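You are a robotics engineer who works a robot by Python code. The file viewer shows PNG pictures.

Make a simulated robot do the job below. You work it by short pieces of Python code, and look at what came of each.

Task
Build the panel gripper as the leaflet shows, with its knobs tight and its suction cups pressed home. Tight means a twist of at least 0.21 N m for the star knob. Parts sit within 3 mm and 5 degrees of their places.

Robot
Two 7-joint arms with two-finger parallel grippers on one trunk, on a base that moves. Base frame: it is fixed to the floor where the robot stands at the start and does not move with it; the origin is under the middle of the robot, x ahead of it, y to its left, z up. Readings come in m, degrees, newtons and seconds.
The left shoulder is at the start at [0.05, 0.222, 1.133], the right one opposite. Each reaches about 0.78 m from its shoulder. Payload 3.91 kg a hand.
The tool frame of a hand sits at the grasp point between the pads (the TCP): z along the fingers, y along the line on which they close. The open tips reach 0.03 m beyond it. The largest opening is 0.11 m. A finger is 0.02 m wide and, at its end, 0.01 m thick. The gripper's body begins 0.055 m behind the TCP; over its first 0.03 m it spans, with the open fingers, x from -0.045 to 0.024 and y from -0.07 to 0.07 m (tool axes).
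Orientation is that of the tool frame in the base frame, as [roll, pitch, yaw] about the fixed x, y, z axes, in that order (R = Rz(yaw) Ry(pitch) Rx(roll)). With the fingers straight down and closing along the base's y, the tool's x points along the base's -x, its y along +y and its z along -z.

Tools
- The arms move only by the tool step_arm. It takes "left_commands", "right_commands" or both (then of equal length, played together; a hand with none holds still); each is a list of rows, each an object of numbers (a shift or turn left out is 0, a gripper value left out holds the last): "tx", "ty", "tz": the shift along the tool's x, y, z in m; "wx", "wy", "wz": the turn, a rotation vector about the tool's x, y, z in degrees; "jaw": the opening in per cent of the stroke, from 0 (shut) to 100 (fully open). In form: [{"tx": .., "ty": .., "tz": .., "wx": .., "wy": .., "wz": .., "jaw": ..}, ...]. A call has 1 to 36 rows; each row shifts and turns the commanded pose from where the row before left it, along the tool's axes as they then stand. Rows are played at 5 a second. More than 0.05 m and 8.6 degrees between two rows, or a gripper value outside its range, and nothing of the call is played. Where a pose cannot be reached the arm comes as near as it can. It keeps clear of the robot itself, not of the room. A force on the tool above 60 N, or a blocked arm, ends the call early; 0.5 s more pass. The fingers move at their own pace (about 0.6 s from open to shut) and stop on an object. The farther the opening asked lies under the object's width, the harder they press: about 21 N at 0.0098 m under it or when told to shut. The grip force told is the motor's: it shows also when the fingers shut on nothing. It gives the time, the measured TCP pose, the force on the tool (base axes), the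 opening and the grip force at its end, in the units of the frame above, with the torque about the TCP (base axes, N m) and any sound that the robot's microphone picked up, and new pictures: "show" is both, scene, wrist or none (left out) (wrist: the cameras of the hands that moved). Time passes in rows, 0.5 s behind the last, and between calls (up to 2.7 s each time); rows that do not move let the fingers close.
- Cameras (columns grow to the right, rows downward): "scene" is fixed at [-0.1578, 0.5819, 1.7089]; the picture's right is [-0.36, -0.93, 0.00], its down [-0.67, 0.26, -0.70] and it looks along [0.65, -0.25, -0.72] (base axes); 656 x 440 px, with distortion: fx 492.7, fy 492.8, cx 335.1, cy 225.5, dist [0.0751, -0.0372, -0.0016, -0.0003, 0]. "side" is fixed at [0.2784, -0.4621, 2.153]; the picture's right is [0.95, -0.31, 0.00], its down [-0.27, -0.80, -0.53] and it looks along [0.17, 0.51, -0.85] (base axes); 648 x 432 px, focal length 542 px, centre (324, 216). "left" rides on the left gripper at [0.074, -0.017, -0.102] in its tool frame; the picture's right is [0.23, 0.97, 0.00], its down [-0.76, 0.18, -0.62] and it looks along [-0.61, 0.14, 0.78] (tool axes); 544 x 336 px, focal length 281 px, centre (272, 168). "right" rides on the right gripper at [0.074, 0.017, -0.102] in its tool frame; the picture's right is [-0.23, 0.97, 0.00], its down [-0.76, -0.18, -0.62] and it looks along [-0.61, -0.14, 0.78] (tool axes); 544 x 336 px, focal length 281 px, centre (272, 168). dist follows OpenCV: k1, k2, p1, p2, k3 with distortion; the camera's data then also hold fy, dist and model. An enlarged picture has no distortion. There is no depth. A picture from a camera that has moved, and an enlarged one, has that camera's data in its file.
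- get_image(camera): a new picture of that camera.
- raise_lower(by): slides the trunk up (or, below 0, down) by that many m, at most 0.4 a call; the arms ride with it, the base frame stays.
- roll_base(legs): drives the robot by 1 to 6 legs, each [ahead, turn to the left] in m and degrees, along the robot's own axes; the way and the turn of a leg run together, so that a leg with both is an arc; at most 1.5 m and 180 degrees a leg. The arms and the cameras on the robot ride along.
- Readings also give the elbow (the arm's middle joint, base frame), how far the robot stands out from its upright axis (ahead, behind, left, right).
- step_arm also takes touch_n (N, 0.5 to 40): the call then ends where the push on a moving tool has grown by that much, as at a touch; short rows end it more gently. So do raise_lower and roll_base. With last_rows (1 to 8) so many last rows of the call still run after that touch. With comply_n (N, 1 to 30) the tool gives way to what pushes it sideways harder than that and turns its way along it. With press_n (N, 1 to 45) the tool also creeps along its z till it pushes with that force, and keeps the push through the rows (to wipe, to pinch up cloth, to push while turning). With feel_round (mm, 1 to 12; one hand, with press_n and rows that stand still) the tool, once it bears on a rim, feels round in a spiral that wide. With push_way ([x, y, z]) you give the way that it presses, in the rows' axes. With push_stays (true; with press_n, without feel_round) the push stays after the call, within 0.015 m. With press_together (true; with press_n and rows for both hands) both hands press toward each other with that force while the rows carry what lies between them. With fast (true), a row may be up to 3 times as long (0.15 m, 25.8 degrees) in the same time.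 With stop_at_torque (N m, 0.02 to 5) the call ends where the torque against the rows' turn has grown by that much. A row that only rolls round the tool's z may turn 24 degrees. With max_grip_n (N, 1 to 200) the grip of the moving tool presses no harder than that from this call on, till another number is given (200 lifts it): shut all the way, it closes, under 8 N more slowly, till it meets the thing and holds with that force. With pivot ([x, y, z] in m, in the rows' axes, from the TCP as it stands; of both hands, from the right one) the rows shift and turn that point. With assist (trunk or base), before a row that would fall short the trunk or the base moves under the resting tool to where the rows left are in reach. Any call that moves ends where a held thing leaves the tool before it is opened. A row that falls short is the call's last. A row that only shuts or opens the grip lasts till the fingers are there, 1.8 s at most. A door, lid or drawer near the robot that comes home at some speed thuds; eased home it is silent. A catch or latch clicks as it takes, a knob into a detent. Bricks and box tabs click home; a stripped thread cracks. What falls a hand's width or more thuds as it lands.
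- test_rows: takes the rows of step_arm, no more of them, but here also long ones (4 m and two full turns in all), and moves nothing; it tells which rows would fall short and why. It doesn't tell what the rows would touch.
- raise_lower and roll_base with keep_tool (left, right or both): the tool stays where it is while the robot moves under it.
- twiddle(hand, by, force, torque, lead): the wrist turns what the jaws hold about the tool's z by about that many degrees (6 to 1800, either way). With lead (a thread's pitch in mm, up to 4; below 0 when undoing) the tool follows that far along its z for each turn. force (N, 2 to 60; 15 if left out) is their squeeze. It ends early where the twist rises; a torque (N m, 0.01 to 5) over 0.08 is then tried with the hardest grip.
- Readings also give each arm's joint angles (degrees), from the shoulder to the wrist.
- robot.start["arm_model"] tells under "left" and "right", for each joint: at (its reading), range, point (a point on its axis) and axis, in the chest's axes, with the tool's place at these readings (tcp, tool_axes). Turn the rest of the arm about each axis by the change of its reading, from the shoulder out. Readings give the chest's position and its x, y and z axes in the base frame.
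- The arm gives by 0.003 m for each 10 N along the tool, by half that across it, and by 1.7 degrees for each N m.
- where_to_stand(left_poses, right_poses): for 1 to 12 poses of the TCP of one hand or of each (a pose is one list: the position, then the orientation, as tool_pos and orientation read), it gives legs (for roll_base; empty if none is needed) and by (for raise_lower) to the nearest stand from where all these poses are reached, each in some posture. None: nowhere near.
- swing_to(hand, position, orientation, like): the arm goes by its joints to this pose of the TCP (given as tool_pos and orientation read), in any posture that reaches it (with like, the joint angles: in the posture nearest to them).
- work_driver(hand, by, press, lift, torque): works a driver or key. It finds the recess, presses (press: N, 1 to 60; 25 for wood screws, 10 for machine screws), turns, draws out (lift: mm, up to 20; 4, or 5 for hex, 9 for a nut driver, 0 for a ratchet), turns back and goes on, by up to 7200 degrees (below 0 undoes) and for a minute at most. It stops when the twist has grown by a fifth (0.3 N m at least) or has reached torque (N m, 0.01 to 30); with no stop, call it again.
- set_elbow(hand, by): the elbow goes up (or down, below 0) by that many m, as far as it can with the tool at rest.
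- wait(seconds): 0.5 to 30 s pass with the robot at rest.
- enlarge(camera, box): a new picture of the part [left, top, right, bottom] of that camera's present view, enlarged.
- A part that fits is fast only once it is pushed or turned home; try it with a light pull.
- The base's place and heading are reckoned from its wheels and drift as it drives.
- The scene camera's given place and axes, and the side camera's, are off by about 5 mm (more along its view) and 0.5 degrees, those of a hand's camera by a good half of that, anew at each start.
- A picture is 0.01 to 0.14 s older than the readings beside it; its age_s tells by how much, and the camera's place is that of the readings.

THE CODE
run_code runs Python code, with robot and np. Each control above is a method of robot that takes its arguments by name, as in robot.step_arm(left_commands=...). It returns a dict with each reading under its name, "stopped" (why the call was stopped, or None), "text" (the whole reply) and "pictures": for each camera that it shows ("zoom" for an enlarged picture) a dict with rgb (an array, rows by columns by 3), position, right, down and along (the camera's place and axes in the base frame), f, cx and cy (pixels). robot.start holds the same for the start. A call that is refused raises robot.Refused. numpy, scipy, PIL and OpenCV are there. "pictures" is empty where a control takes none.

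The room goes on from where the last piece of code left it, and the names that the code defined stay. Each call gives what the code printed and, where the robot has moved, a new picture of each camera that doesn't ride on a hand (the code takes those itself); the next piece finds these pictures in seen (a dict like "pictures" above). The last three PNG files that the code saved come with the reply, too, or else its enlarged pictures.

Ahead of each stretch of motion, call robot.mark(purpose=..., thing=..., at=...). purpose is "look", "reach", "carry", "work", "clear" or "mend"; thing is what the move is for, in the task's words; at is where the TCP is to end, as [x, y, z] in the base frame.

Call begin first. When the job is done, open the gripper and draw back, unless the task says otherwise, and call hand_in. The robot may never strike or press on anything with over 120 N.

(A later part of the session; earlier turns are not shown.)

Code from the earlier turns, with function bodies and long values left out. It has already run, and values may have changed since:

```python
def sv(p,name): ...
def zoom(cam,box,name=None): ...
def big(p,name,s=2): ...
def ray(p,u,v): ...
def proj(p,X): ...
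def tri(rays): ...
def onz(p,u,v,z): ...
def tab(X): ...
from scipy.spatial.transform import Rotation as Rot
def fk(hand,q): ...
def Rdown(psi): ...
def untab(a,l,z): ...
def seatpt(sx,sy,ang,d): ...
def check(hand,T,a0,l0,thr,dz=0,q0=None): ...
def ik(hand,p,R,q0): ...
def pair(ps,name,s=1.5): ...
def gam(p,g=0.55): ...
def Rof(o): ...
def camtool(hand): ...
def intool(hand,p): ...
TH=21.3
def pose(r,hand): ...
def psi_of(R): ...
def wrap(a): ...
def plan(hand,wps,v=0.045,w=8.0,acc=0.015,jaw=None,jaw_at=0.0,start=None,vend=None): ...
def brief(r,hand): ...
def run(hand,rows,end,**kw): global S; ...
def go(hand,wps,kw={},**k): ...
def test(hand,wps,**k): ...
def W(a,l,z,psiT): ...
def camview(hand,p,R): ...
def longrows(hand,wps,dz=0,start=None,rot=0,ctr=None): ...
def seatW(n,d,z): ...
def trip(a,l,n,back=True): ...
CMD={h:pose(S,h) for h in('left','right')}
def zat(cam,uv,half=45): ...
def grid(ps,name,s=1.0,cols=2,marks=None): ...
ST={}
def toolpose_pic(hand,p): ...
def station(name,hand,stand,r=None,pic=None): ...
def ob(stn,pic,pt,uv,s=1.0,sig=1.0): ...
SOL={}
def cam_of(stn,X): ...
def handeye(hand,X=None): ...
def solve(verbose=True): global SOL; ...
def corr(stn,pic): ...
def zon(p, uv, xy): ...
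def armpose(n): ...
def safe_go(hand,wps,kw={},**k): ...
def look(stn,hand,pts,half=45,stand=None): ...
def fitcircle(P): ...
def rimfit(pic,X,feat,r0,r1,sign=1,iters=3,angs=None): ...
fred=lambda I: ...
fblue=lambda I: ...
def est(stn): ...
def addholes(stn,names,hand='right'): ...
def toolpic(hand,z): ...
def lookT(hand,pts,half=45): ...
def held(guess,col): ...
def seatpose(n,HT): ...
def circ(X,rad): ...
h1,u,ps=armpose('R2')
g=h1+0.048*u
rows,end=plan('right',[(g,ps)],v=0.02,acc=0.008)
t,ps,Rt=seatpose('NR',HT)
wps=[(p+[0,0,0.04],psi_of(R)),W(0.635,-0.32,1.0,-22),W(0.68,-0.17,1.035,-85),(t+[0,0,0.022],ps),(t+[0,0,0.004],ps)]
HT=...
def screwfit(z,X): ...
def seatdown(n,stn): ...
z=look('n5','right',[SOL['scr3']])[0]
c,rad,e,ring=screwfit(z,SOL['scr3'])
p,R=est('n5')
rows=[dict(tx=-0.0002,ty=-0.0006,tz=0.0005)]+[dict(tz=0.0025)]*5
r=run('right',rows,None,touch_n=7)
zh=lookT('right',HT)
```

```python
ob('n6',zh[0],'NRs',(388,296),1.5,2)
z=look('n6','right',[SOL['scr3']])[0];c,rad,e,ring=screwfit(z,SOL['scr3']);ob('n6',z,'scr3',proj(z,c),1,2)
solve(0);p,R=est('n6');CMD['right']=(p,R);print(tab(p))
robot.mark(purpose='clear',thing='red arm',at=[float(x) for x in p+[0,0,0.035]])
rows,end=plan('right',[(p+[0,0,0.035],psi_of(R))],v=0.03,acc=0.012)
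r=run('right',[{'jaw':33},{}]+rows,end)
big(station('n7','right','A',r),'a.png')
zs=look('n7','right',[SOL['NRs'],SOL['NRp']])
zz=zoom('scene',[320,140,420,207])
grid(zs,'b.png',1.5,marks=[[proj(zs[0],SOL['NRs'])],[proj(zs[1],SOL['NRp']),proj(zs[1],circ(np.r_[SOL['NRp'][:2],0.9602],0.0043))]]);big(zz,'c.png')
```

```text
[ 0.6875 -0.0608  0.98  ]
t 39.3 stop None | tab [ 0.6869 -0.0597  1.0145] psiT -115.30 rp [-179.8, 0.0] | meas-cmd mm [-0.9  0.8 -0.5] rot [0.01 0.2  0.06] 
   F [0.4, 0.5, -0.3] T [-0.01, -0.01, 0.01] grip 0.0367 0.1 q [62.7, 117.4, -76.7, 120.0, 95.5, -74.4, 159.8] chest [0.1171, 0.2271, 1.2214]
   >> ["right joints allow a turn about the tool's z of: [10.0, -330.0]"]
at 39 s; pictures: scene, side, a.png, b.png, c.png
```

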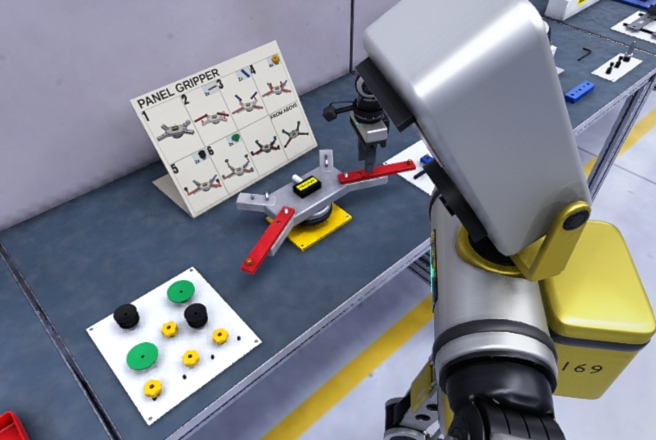

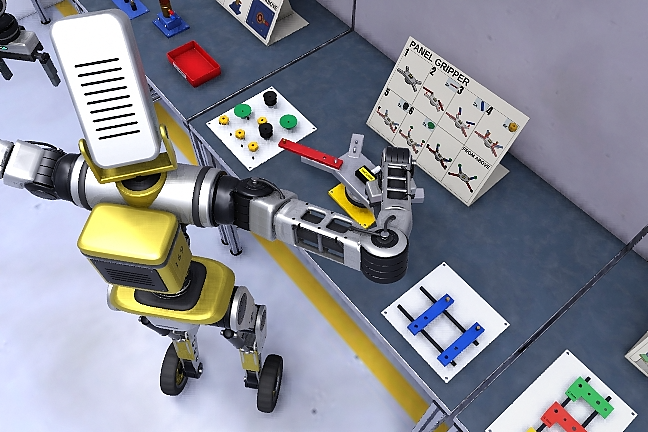

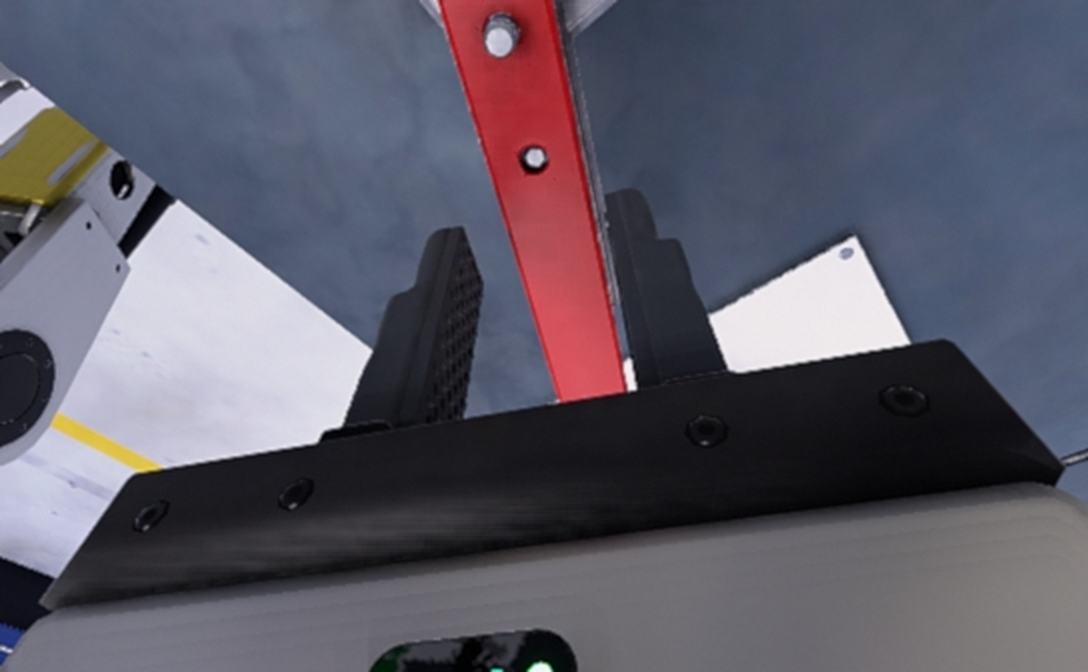

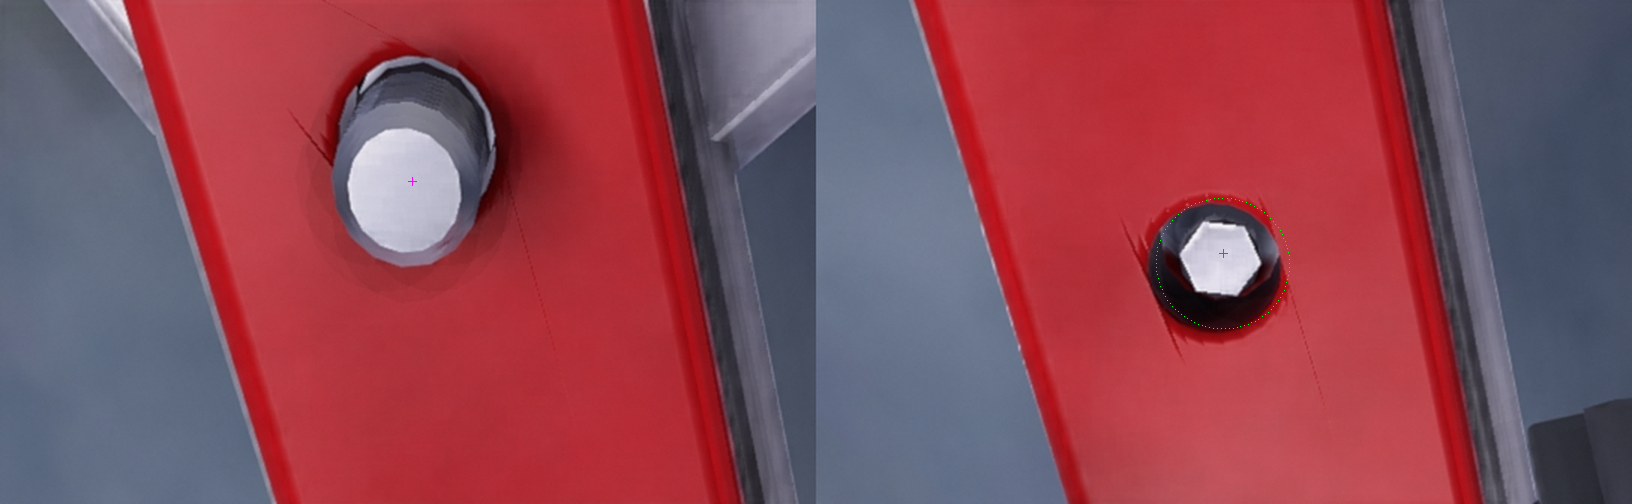

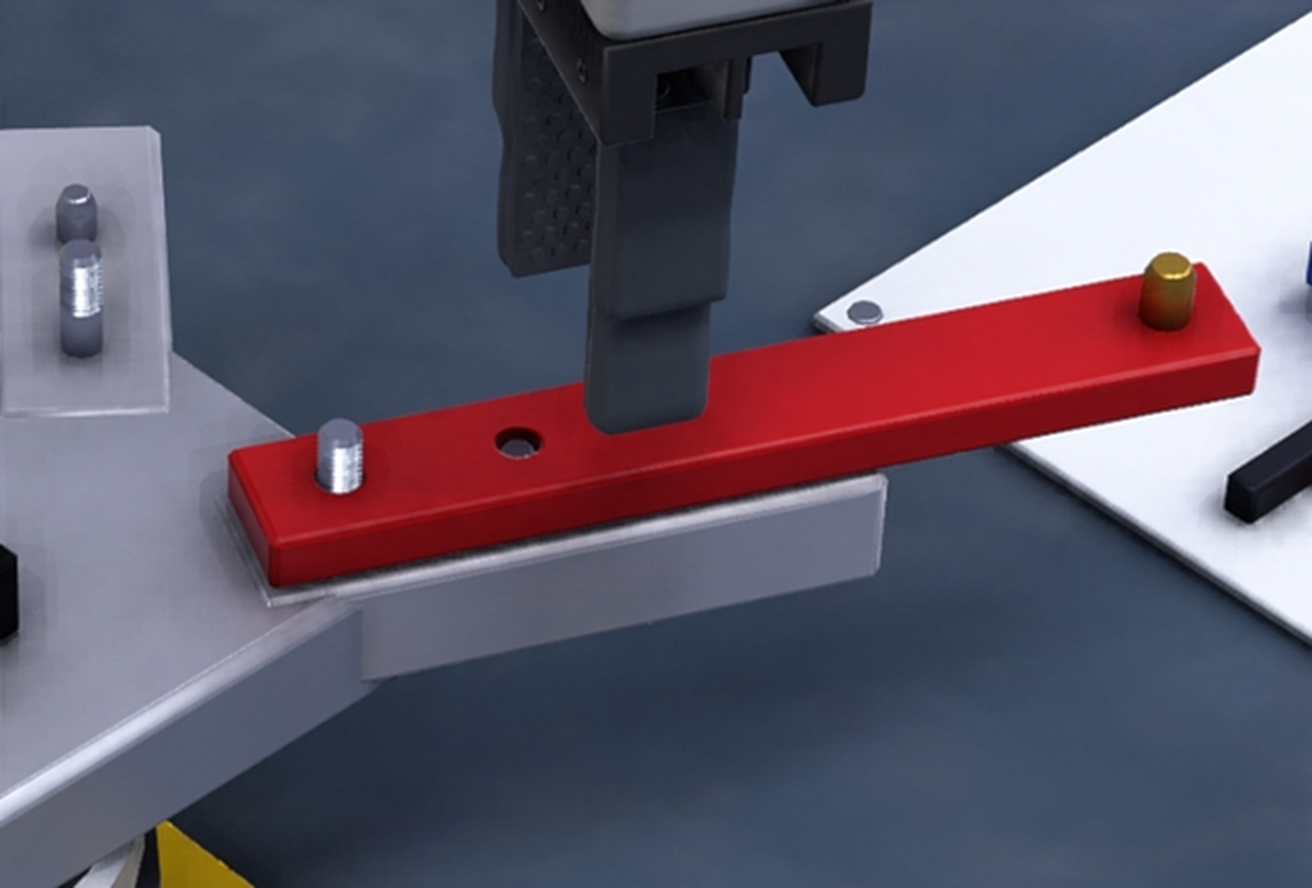

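```python
ob('n7',zs[0],'NRs',(404,190),1.5,1.5);ob('n7',zs[1],'NRp',(405,259),1.5,2);ob('scene',zz,'NRt',(1170,263),2,0.7)
z=look('n7','right',[SOL['scr3']])[0];c,rad,e,ring=screwfit(z,SOL['scr3']);ob('n7',z,'scr3',proj(z,c),1,2)
solve(0);CMD['right']=est('n7')
h1,u,ps=armpose('B1');g=h1+0.048*u;g[2]=0.893
robot.mark(purpose='reach',thing='blue arm',at=[float(x) for x in g])
rows,end=plan('right',[W(0.675,-0.15,1.03,-80),W(0.635,-0.28,0.975,-12),(g+[0,0,0.035],ps),(g,ps)],jaw=35)
tt=robot.test_rows(right_commands=rows)['text'];print(tt);assert 'every row' in tt
r=run('right',rows+[{},{'jaw':0}],end)
station('g3','right','A',r);addholes('g3',['B2h1','B2h2'])
z=look('g3','right',[SOL['scr1']])[0]
solve(0)
p,R=est('g3');CMD['right']=(p,R);print(tab(p),np.degrees(Rot.from_matrix(R@Rdown(psi_of(R)).T).as_rotvec()))
HT,_,_=held([R.T@(SOL[k]-p) for k in('B1h1','B1h2')],'B')
assert 0.026<r['right_grip_width']<0.029
t,ps,Rt=seatpose('FL',HT);print(tab(t),ps-TH)
robot.mark(purpose='carry',thing='blue arm',at=[float(x) for x in t-[0,0,0.022]])
wps=[(p+[0,0,0.04],psi_of(R)),W(0.65,-0.26,1.02,5),W(0.74,-0.03,1.05,22),(t+[0,0,0.025],ps),(t+[0,0,0.004],ps)]
r=safe_go('right',wps)
if r:
    big(station('n8','right','A',r),'a.png')
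    HT,zh,mh=held(HT,'B')
    mh[0].append(proj(zh[0],circ(HT[0]+[0,0,0.016],0.003)))
    grid(zh,'b.png',1.5,marks=mh)
```

```text
every row is in reach
t 43.8 stop None | tab [ 0.6287 -0.3051  0.8931] psiT 0.30 rp [-179.7, -0.1] | meas-cmd mm [ 2.5 -0.6  0.1] rot [-0.32 -0.02  0.06] 
   F [-0.4, 0.1, 0.1] T [0.05, -0.05, -0.04] grip 0.0277 21.1 q [86.2, 133.1, -117.7, 89.3, 93.1, -59.7, -4.5] chest [0.1175, 0.2255, 1.2245]
   >> ["right joints allow a turn about the tool's z of: [180.0, -160.0]"]
[ 0.6278 -0.3041  0.8933] [-0.318   0.0228  0.0003]
 held [ 0.0491 -0.      0.0193] 8.79 0.011
 held [ 0.0152 -0.0001  0.0192] 8.55 0.032
 spacing 0.03387937730510876
[0.8151 0.195  1.0024] 40.067681537748044
t 47.7 stop None | tab [0.8154 0.1918 1.0103] psiT 40.00 rp [179.9, 0.1] | meas-cmd mm [ 1.4 -2.9  3.9] rot [ 0.14  0.04 -0.07] 
   F [0.7, 0.5, -0.8] T [-0.04, 0.01, 0.0] grip 0.0277 21.0 q [72.6, 60.2, -68.6, 82.2, 80.8, -94.8, 21.2] chest [0.1166, 0.2264, 1.2218]
   >> ["right joints allow a turn about the tool's z of: [150.0, -190.0]"]
 held [ 0.049  -0.      0.0193] 8.8 0.011
 held [ 0.0152 -0.0001  0.0192] 8.58 0.011
 spacing 0.033885349285539546
at 48 s; pictures: scene, side, a.png, b.png
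```

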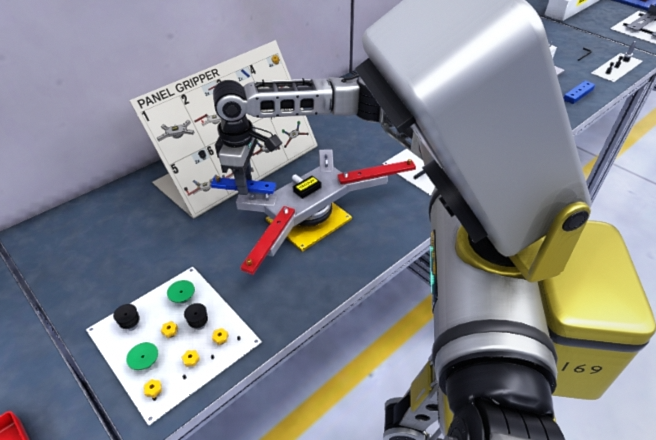

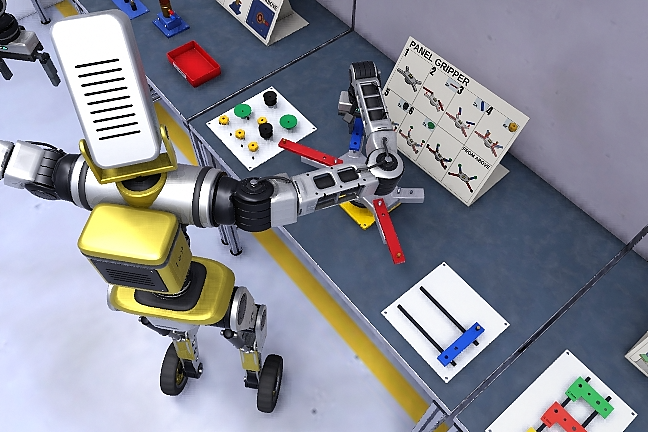

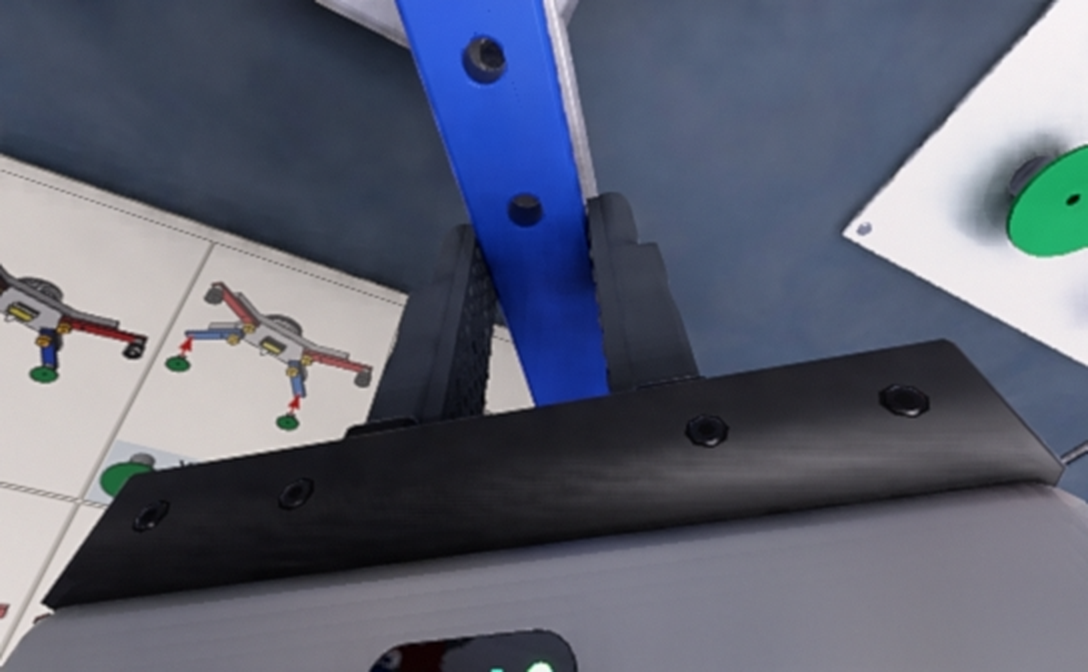

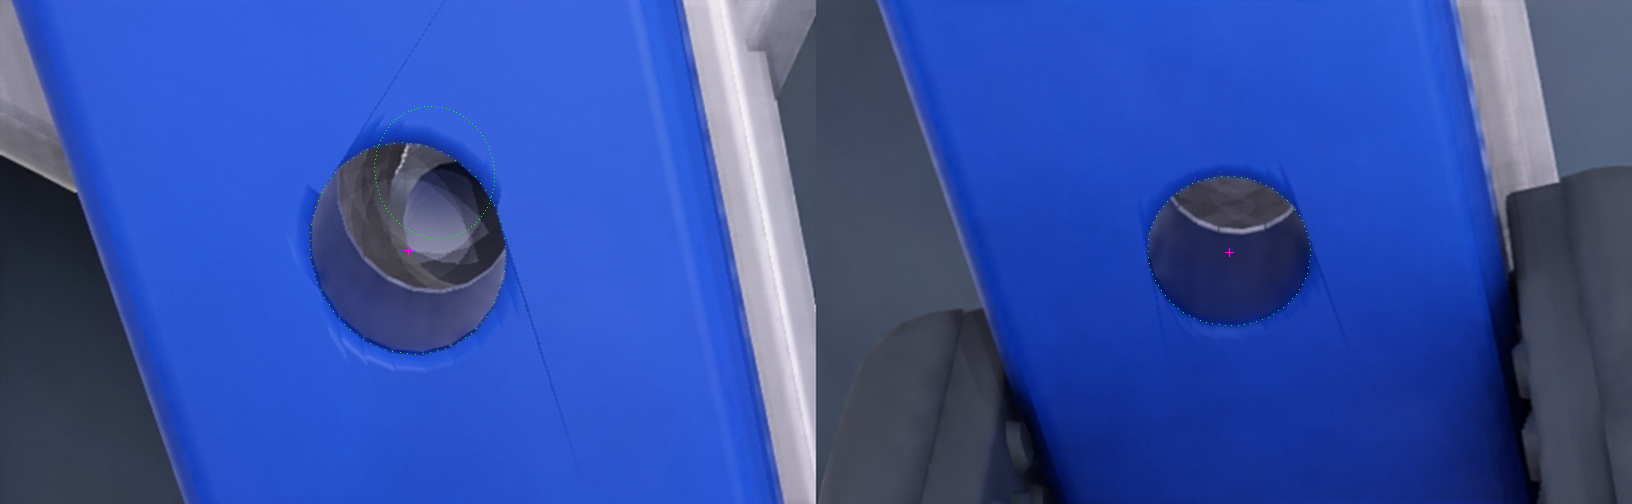

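```python
print([tab(a) for a,b in ST['n8']['samples']])
z=look('n8','right',[SOL['scrA']])[0];c,rad,e,ring=screwfit(z,SOL['scrA']);print(rad,e,tab(c))
zg=look('n8','right',[SOL['G1']])[0];cg,rad,e,ringg=rimfit(zg,SOL['G1'],lambda I:I[...,1],0.0005,0.005);print(rad,e,tab(cg))
zq=lookT('right',[HT[0]],half=25)[0]
grid([gam(zq,0.6),z,zg],'a.png',1.5,marks=[[],[ring],[ringg]])
```

```text
[array([0.8134, 0.1929, 1.0095]), array([0.8154, 0.1918, 1.0103])]
0.0038622624715749024 0.05600154146230031 [0.7957 0.371  0.8522]
0.0029224427115164433 0.02410080338103985 [0.7374 0.4228 0.8784]
at 48 s; pictures: a.png
```

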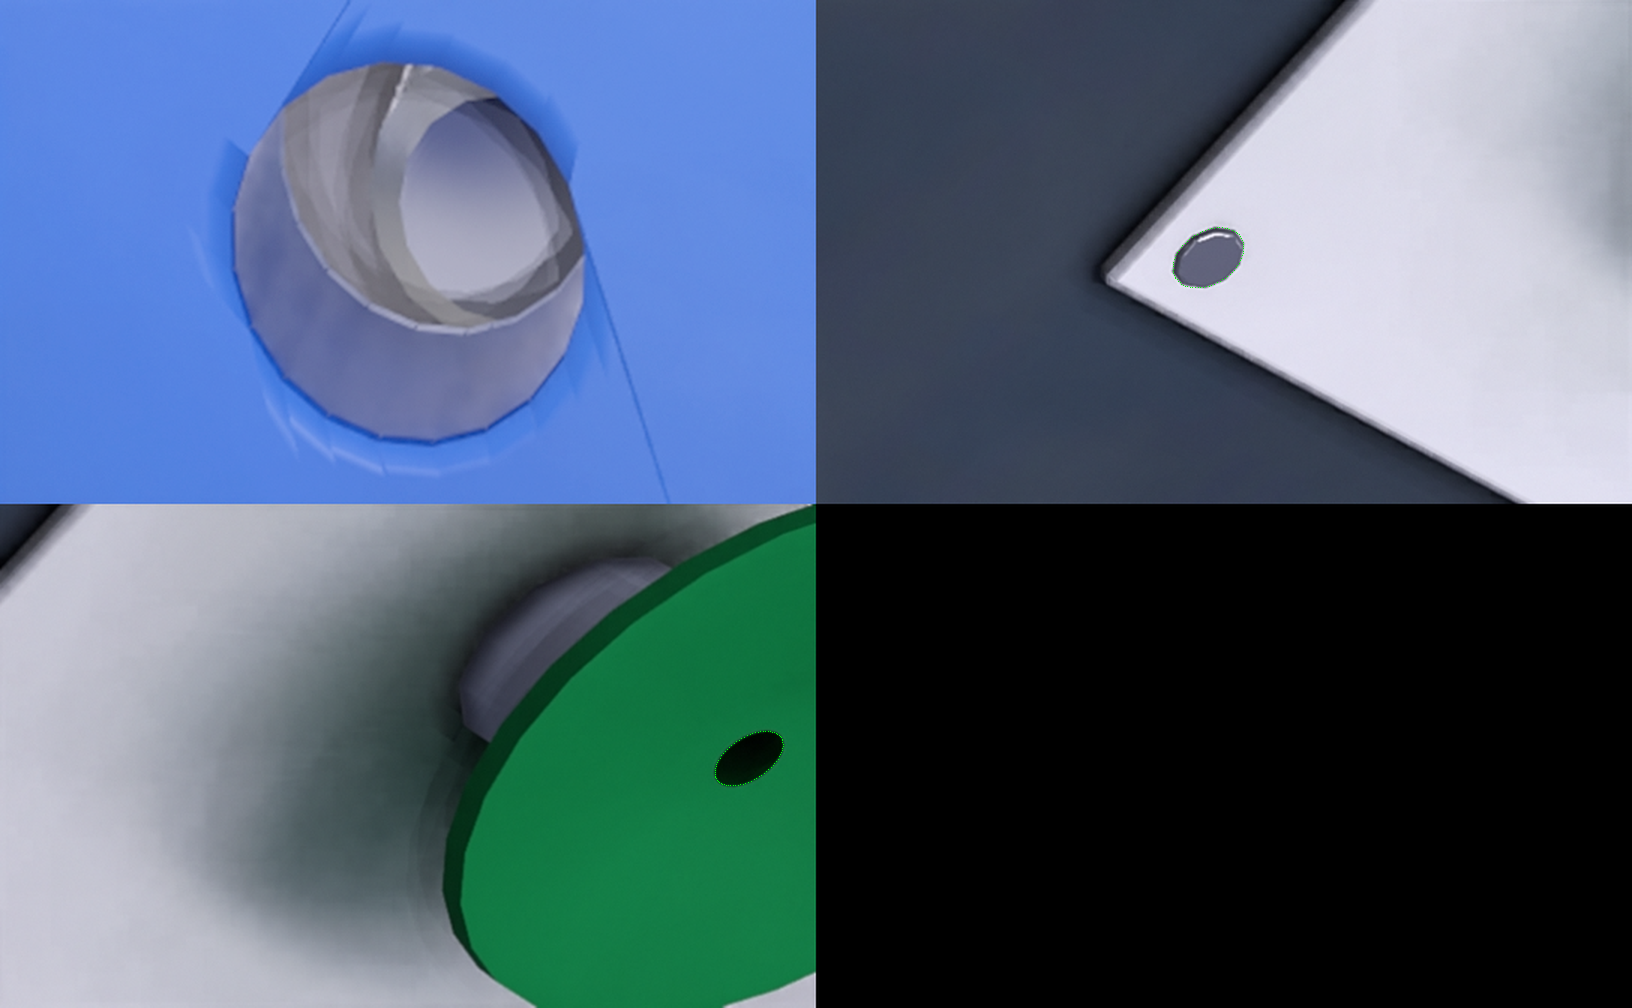

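```python
ob('n8',zq,'FLs',(500,205),1.5,5);ob('n8',z,'scrA',proj(z,c),1,2);ob('n8',zg,'G1',proj(zg,cg),1,2)
solve(1);p,R=est('n8');CMD['right']=(p,R)
t,ps,Rt=seatpose('FL',HT);print('corr',(t-p)*1000,ps-psi_of(R))
r=go('right',[(t+[0,0,0.002],ps)],v=0.005,acc=0.004)
station('n9','right','A',r)
z=look('n9','right',[SOL['scrA']])[0];c,rad,e,ring=screwfit(z,SOL['scrA']);print(rad,e,tab(c))
zq=lookT('right',[HT[0]],half=25)[0]
grid([gam(zq,0.6),z],'a.png',1.5,marks=[[proj(zq,circ(HT[0]+[0,0,0.014],0.003))],[ring]])
```

```text
rms 0.25442437701790227 worst [('side', 'FRs', array([-1. ,  0.2])), ('n1', 'NLp', array([-0.9, -0.1])), ('side', 'NRp', array([0.2, 0.8])), ('scene', 'NLs', array([-0.2, -0.8]))]
scene [1.  3.5 3.3] [ 0.    0.05 -0.13]
side [-0.1  0.7 -1.8] [-0.26 -0.18 -0.03]
left [ 1.4 -0.1  3.4] [-0.01 -0.    0.15]
right [-0.6  1.3 -3.1] [0.   0.05 0.1 ]
sd_0 [-3.1  2.4  0. ] [-0.   -0.    0.35]
tip [-0.  0.]
corr [ 1.081   2.8165 -7.4977] 0.0729603638855636
t 48.6 stop None | tab [0.8171 0.1948 1.0043] psiT 39.80 rp [179.9, -0.1] | meas-cmd mm [ 1.6  0.6 -0.1] rot [-0.04  0.14 -0.21] 
   F [-0.7, 0.3, -2.0] T [-0.01, 0.04, 0.0] grip 0.0277 21.6 q [72.1, 59.3, -68.8, 80.9, 80.3, -94.1, 20.8] chest [0.1166, 0.2264, 1.2218]
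   >> ["right joints allow a turn about the tool's z of: [150.0, -190.0]"]
0.0038857561067904794 0.06117663944327115 [0.7954 0.3714 0.8522]
at 49 s; pictures: scene, side, a.png
```

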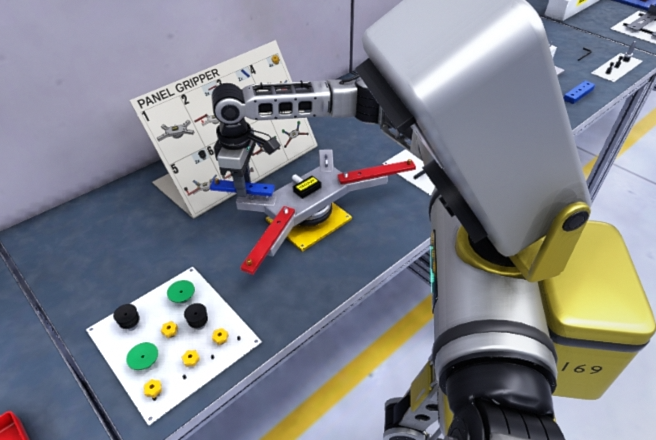

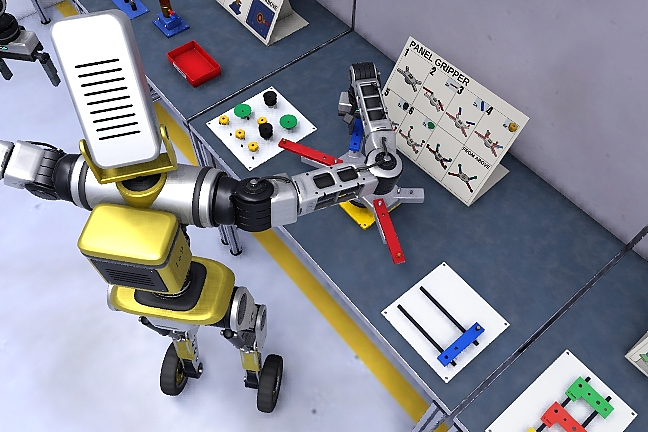

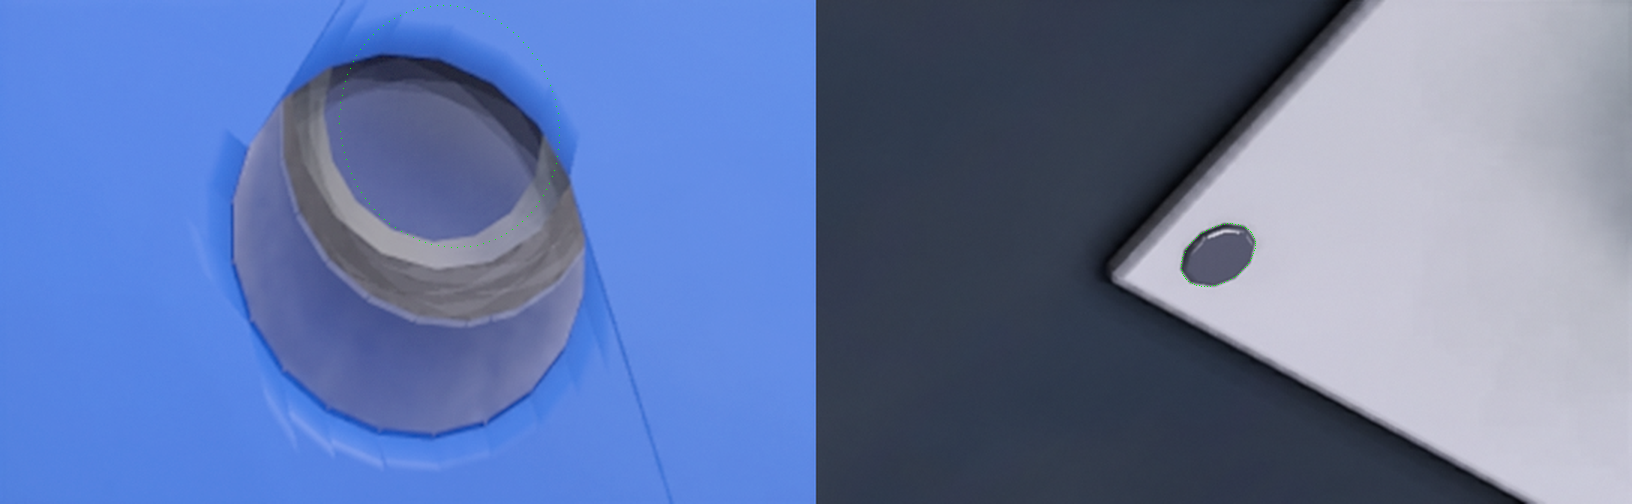

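```python
ob('n9',zq,'FLs',(434,122),1.5,4);ob('n9',z,'scrA',proj(z,c),1,2);solve(0)
def seatdown(n,stn):
    p,R=est(stn);CMD['right']=(p,R)
    print('stud,pin in tool',R.T@(SOL[n+'s']-p),R.T@(SOL[n+'p']-p),HT)
    t,ps,Rt=seatpose(n,HT);print('corr mm',(t-p)*1000,ps-psi_of(R))
    assert np.linalg.norm((t-p)[:2])<0.003
    rows,end=plan('right',[(t+[0,0,0.001],ps)],v=0.004,acc=0.004)
    rows2,end=plan('right',[(t-[0,0,0.025],ps)],v=0.003,acc=0.003,start=end)
    r=run('right',rows+rows2,end,touch_n=7)
    print('sunk mm',(t[2]-r['right_tool_pos'][2])*1000)
    return r
r=seatdown('FL','n9')
big(station('n10','right','A',r),'a.png')
zh=lookT('right',HT);grid(zh,'b.png',1.5)
```

```text
stud,pin in tool [ 0.0495 -0.0003  0.0326] [ 0.0156 -0.0003  0.0454] [array([ 0.049 , -0.    ,  0.0193]), array([ 0.0152, -0.0001,  0.0192])]
corr mm [-0.2034 -0.4579 -1.2231] 0.18058181183261013
t 51.4 stop stopped in row 10 (right hand): the force on the tool changed by as much as was asked; the commanded pose now lies on the row's line, as far along as the tool got | tab [0.8171 0.194  0.98  ] psiT 40.20 rp [-179.6, 0.5] | meas-cmd mm [ 1.7 -0.2  2.6] rot [ 0.25 -0.59  0.19] 
   F [-0.2, 0.4, -0.2] T [-0.01, 0.05, 0.01] grip 0.0277 20.9 q [69.3, 59.3, -69.3, 81.1, 78.9, -90.7, 20.5] chest [0.1164, 0.2264, 1.2217]
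   >> ["right joints allow a turn about the tool's z of: [150.0, -190.0]", "stopped in row 10 (right hand): the force on the tool changed by as much as was asked; the commanded pose now lies on the row's line, as far along as the tool got"]
sunk mm 22.363089718754114
at 51 s; pictures: scene, side, a.png, b.png
```

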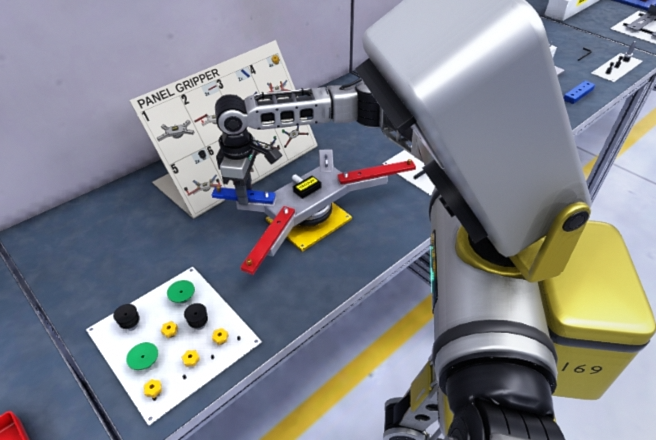

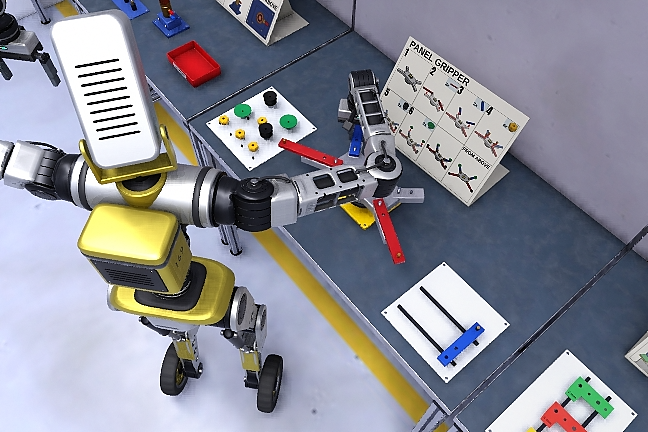

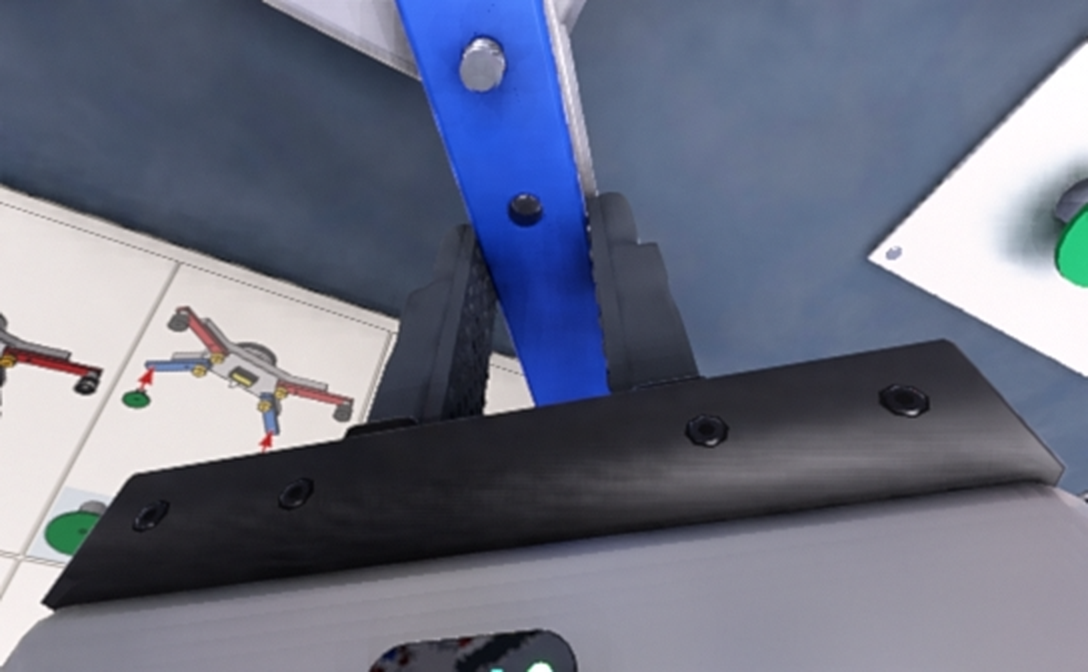

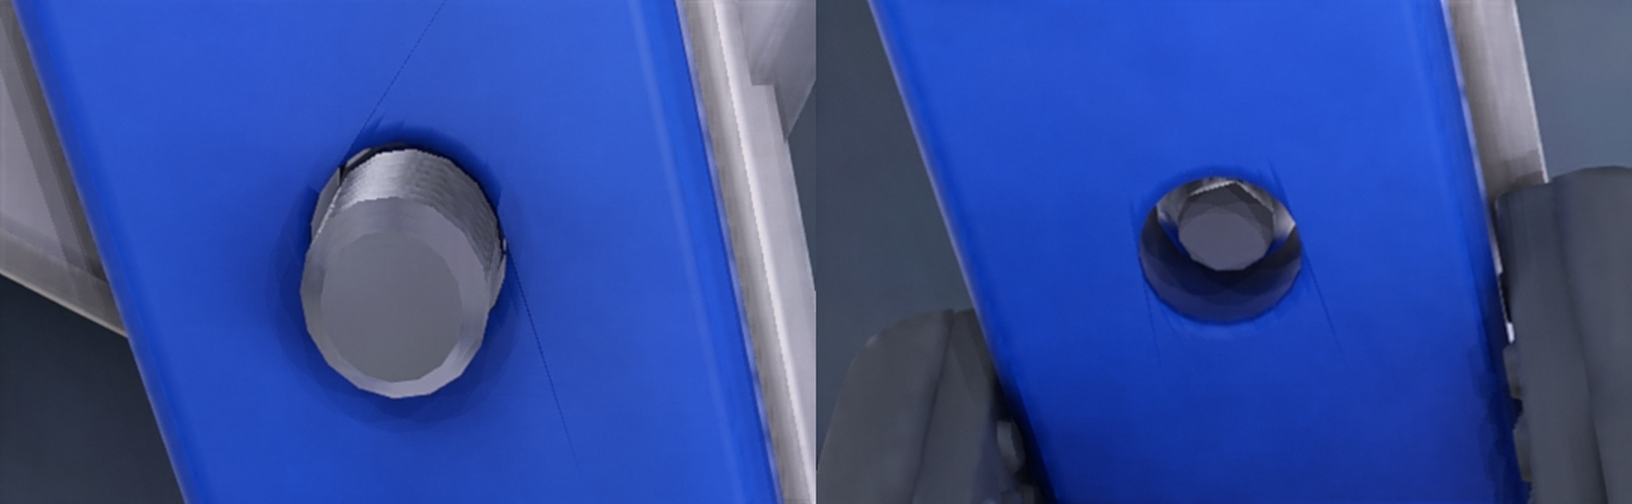

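```python
ob('n10',zh[0],'FLs',(392,306),1.5,2);ob('n10',zh[1],'FLp',(409,227),1.5,3)
z=look('n10','right',[SOL['scrA']])[0];c,rad,e,ring=screwfit(z,SOL['scrA']);ob('n10',z,'scrA',proj(z,c),1,2)
solve(0);p,R=est('n10');CMD['right']=(p,R)
robot.mark(purpose='clear',thing='blue arm',at=[float(x) for x in p+[0,0,0.035]])
rows,end=plan('right',[(p+[0,0,0.035],psi_of(R))],v=0.03,acc=0.012)
r=run('right',[{'jaw':37}]+rows,end)
h1,u,ps=armpose('B2');g=h1+0.048*u;g[2]=0.893
robot.mark(purpose='reach',thing='blue arm',at=[float(x) for x in g])
rows,end=plan('right',[W(0.80,0.13,1.04,36),W(0.72,-0.14,1.035,17),W(0.645,-0.37,0.975,3),(g+[0,0,0.035],ps),(g,ps)])
tt=robot.test_rows(right_commands=rows)['text'];print(tt);assert 'every row' in tt
r=run('right',rows+[{},{'jaw':0}],end)
big(station('g4','right','A',r),'c.png')
p,R=est('g4');print(tab(p),np.degrees(Rot.from_matrix(R@Rdown(psi_of(R)).T).as_rotvec()))
HT,_,_=held([R.T@(SOL[k]-p) for k in('B2h1','B2h2')],'B')
assert 0.026<r['right_grip_width']<0.029
CMD['right']=((p*2+CMD['right'][0])/3,R)
t,ps,Rt=seatpose('FR',HT);print(tab(t),ps-TH)
robot.mark(purpose='carry',thing='blue arm',at=[float(x) for x in t-[0,0,0.022]])
wps=[(p+[0,0,0.04],psi_of(R)),W(0.67,-0.34,1.01,-8),W(0.79,-0.11,1.045,-36),(t+[0,0,0.022],ps),(t+[0,0,0.004],ps)]
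r=safe_go('right',wps)
if r:
    big(station('n11','right','A',r),'a.png')
    HT,zh,mh=held(HT,'B')
    z=look('n11','right',[SOL['scr3']])[0];c,rad,e,ring=screwfit(z,SOL['scr3']);print(rad,e,tab(c))
    zq=lookT('right',[HT[0]],half=25)[0]
    grid([gam(zq,0.6),z],'b.png',1.5,marks=[[proj(zq,circ(HT[0]+[0,0,0.016],0.003))],[ring]])
```

```text
t 52.9 stop None | tab [0.8175 0.1944 1.0153] psiT 40.20 rp [179.8, 0.1] | meas-cmd mm [1.8 0.1 0.1] rot [ 0.18  0.13 -0.05] 
   F [-0.5, 0.2, -0.2] T [-0.03, -0.03, 0.03] grip 0.0407 0.0 q [72.7, 59.5, -67.4, 81.3, 80.4, -96.0, 20.4] chest [0.1166, 0.2264, 1.2218]
   >> ["right joints allow a turn about the tool's z of: [150.0, -190.0]"]
every row is in reach
t 57.5 stop None | tab [ 0.6271 -0.404   0.8962] psiT 0.40 rp [179.9, -0.1] | meas-cmd mm [-1.4  0.2  3.2] rot [ 0.06  0.13 -0.13] 
   F [0.3, -1.2, 1.1] T [0.0, 0.05, 0.01] grip 0.0275 21.1 q [90.3, 127.9, -120.5, 61.8, 105.2, -63.8, -29.0] chest [0.1165, 0.2265, 1.2219]
   >> ["right joints allow a turn about the tool's z of: [210.0, -140.0]"]
[ 0.6267 -0.4035  0.8961] [-0.0095  0.2411 -0.0002]
 held [0.0457 0.0002 0.0222] 8.77 0.012
 held [ 0.0119 -0.      0.022 ] 8.54 0.035
 spacing 0.03383313895322592
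[ 0.8135 -0.046   1.0052] -39.74597767730722
t 60.7 stop None | tab [ 0.8153 -0.045   1.0087] psiT -39.40 rp [-180.0, 0.2] | meas-cmd mm [ 1.4  1.5 -0.5] rot [-0.06 -0.19  0.35] 
   F [0.3, -0.5, -1.9] T [0.01, 0.02, 0.0] grip 0.0275 21.3 q [55.5, 95.1, -62.6, 88.6, 93.0, -83.2, 74.5] chest [0.116, 0.2261, 1.2186]
   >> ["right joints allow a turn about the tool's z of: [90.0, -240.0]"]
 held [0.0457 0.0001 0.0222] 8.78 0.011
 held [ 0.0119 -0.0001  0.022 ] 8.55 0.049
 spacing 0.0338319826166931
0.003890052628562185 0.07347791367852602 [ 0.7661 -0.2246  0.8525]
at 61 s; pictures: scene, side, c.png, a.png, b.png
```

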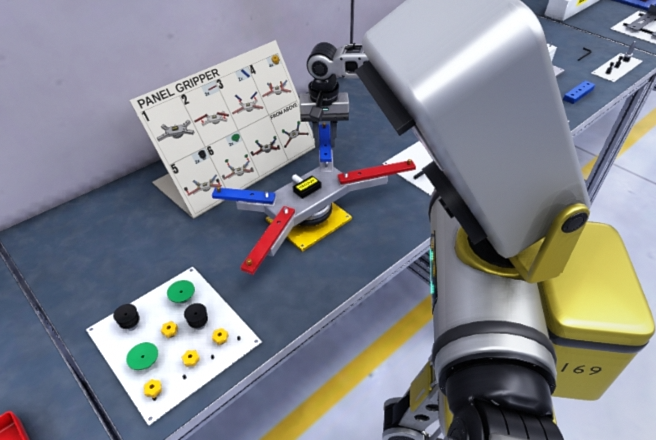

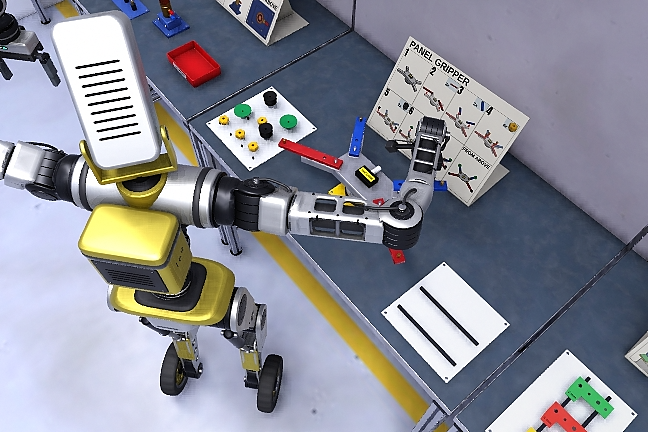

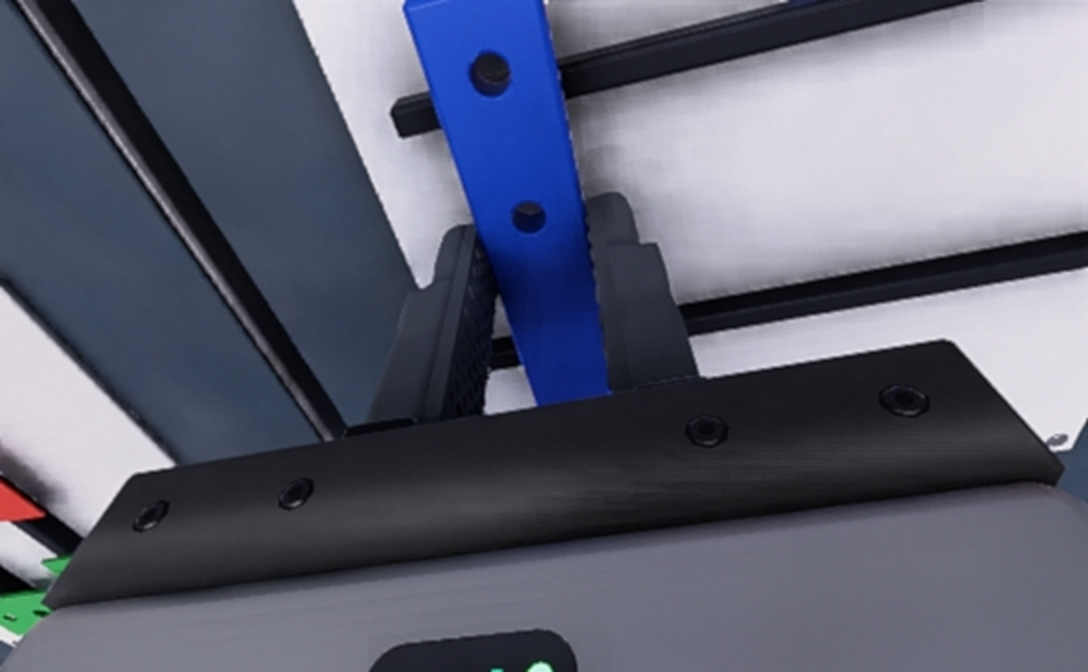

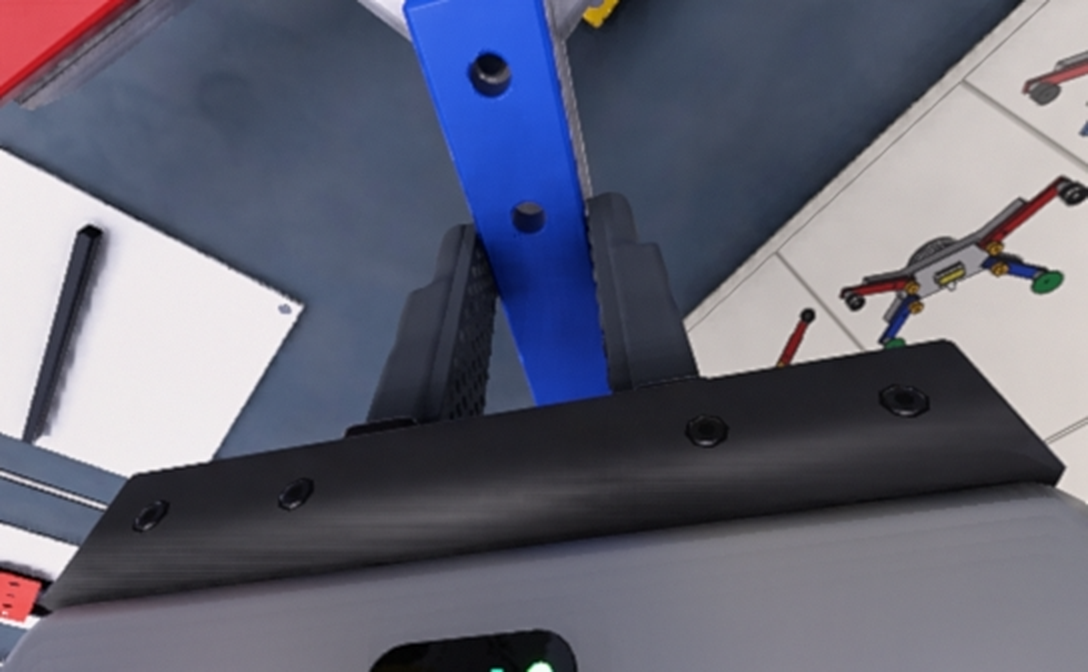

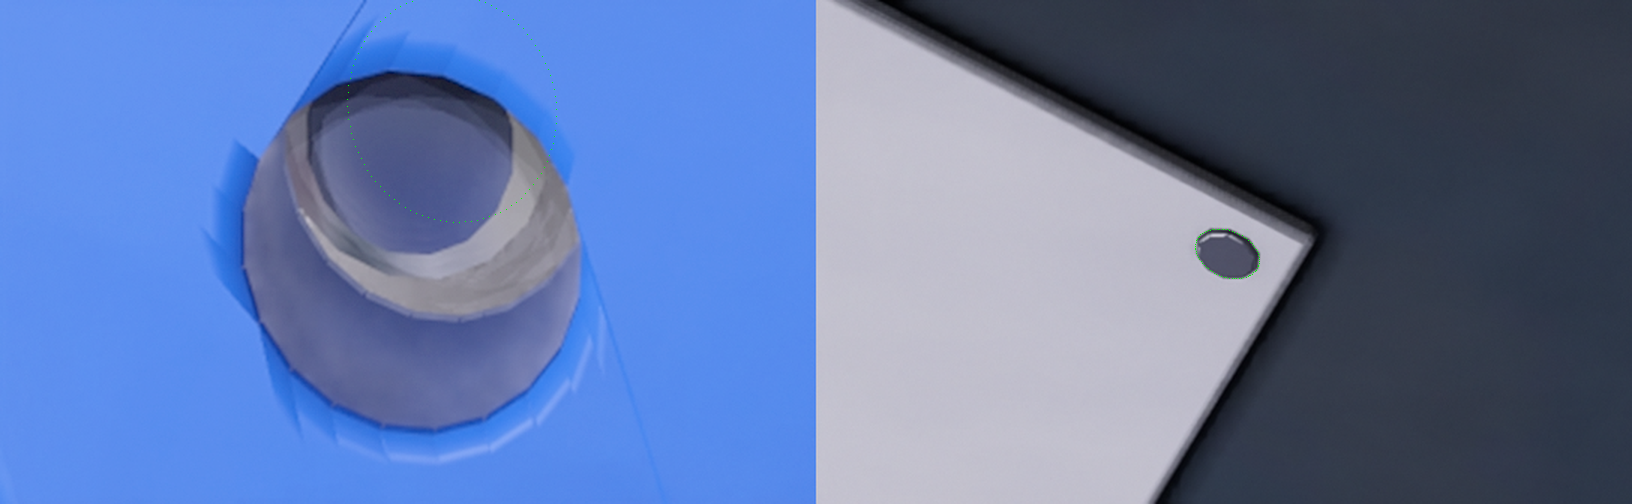

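```python
ob('n11',zq,'FRs',(410,143),1.5,4);ob('n11',z,'scr3',proj(z,c),1,2);solve(1)
HT,zh,mh=held([h+[0,0,0.0004] for h in HT],'B')
r=seatdown('FR','n11')
big(station('n12','right','A',r),'a.png')
zh=lookT('right',HT);grid(zh,'b.png',1.5)
```

```text
rms 0.2538886512845798 worst [('side', 'FRs', array([-1. ,  0.3])), ('n1', 'NLp', array([-0.9, -0.1])), ('side', 'NRp', array([0.2, 0.8])), ('scene', 'NLs', array([-0.2, -0.8]))]
scene [0.9 3.6 3.7] [-0.    0.06 -0.13]
side [-0.1  0.7 -1.1] [-0.28 -0.18 -0.04]
left [ 1.4 -0.   3.4] [-0.    0.    0.15]
right [-0.6  1.3 -3.1] [-0.02  0.07  0.11]
sd_0 [-3.2  2.7  0. ] [-0.   -0.    0.34]
tip [-0.      0.0001]
 held [0.0456 0.0001 0.0226] 8.81 0.011
 held [ 0.0117 -0.0001  0.0224] 8.56 0.049
 spacing 0.033920684185160054
stud,pin in tool [ 0.0453 -0.0013  0.0377] [ 0.0113 -0.0016  0.0505] [array([0.0456, 0.0001, 0.0226]), array([ 0.0117, -0.0001,  0.0224])]
corr mm [-0.12   -1.7279 -3.1422] -0.402861700440031
t 63.0 stop None | tab [ 0.8141 -0.0468  0.9829] psiT -39.90 rp [179.9, 0.1] | meas-cmd mm [ 1.  -0.7  2.3] rot [ 0.06 -0.13 -0.11] 
   F [-2.2, 1.9, 2.9] T [0.08, 0.06, -0.03] grip 0.0275 21.3 q [53.2, 94.8, -65.2, 88.0, 93.4, -78.1, 74.4] chest [0.1165, 0.2256, 1.2199]
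   >> ["right joints allow a turn about the tool's z of: [90.0, -240.0]"]
sunk mm 22.6920069343427
at 63 s; pictures: scene, side, a.png, b.png
```

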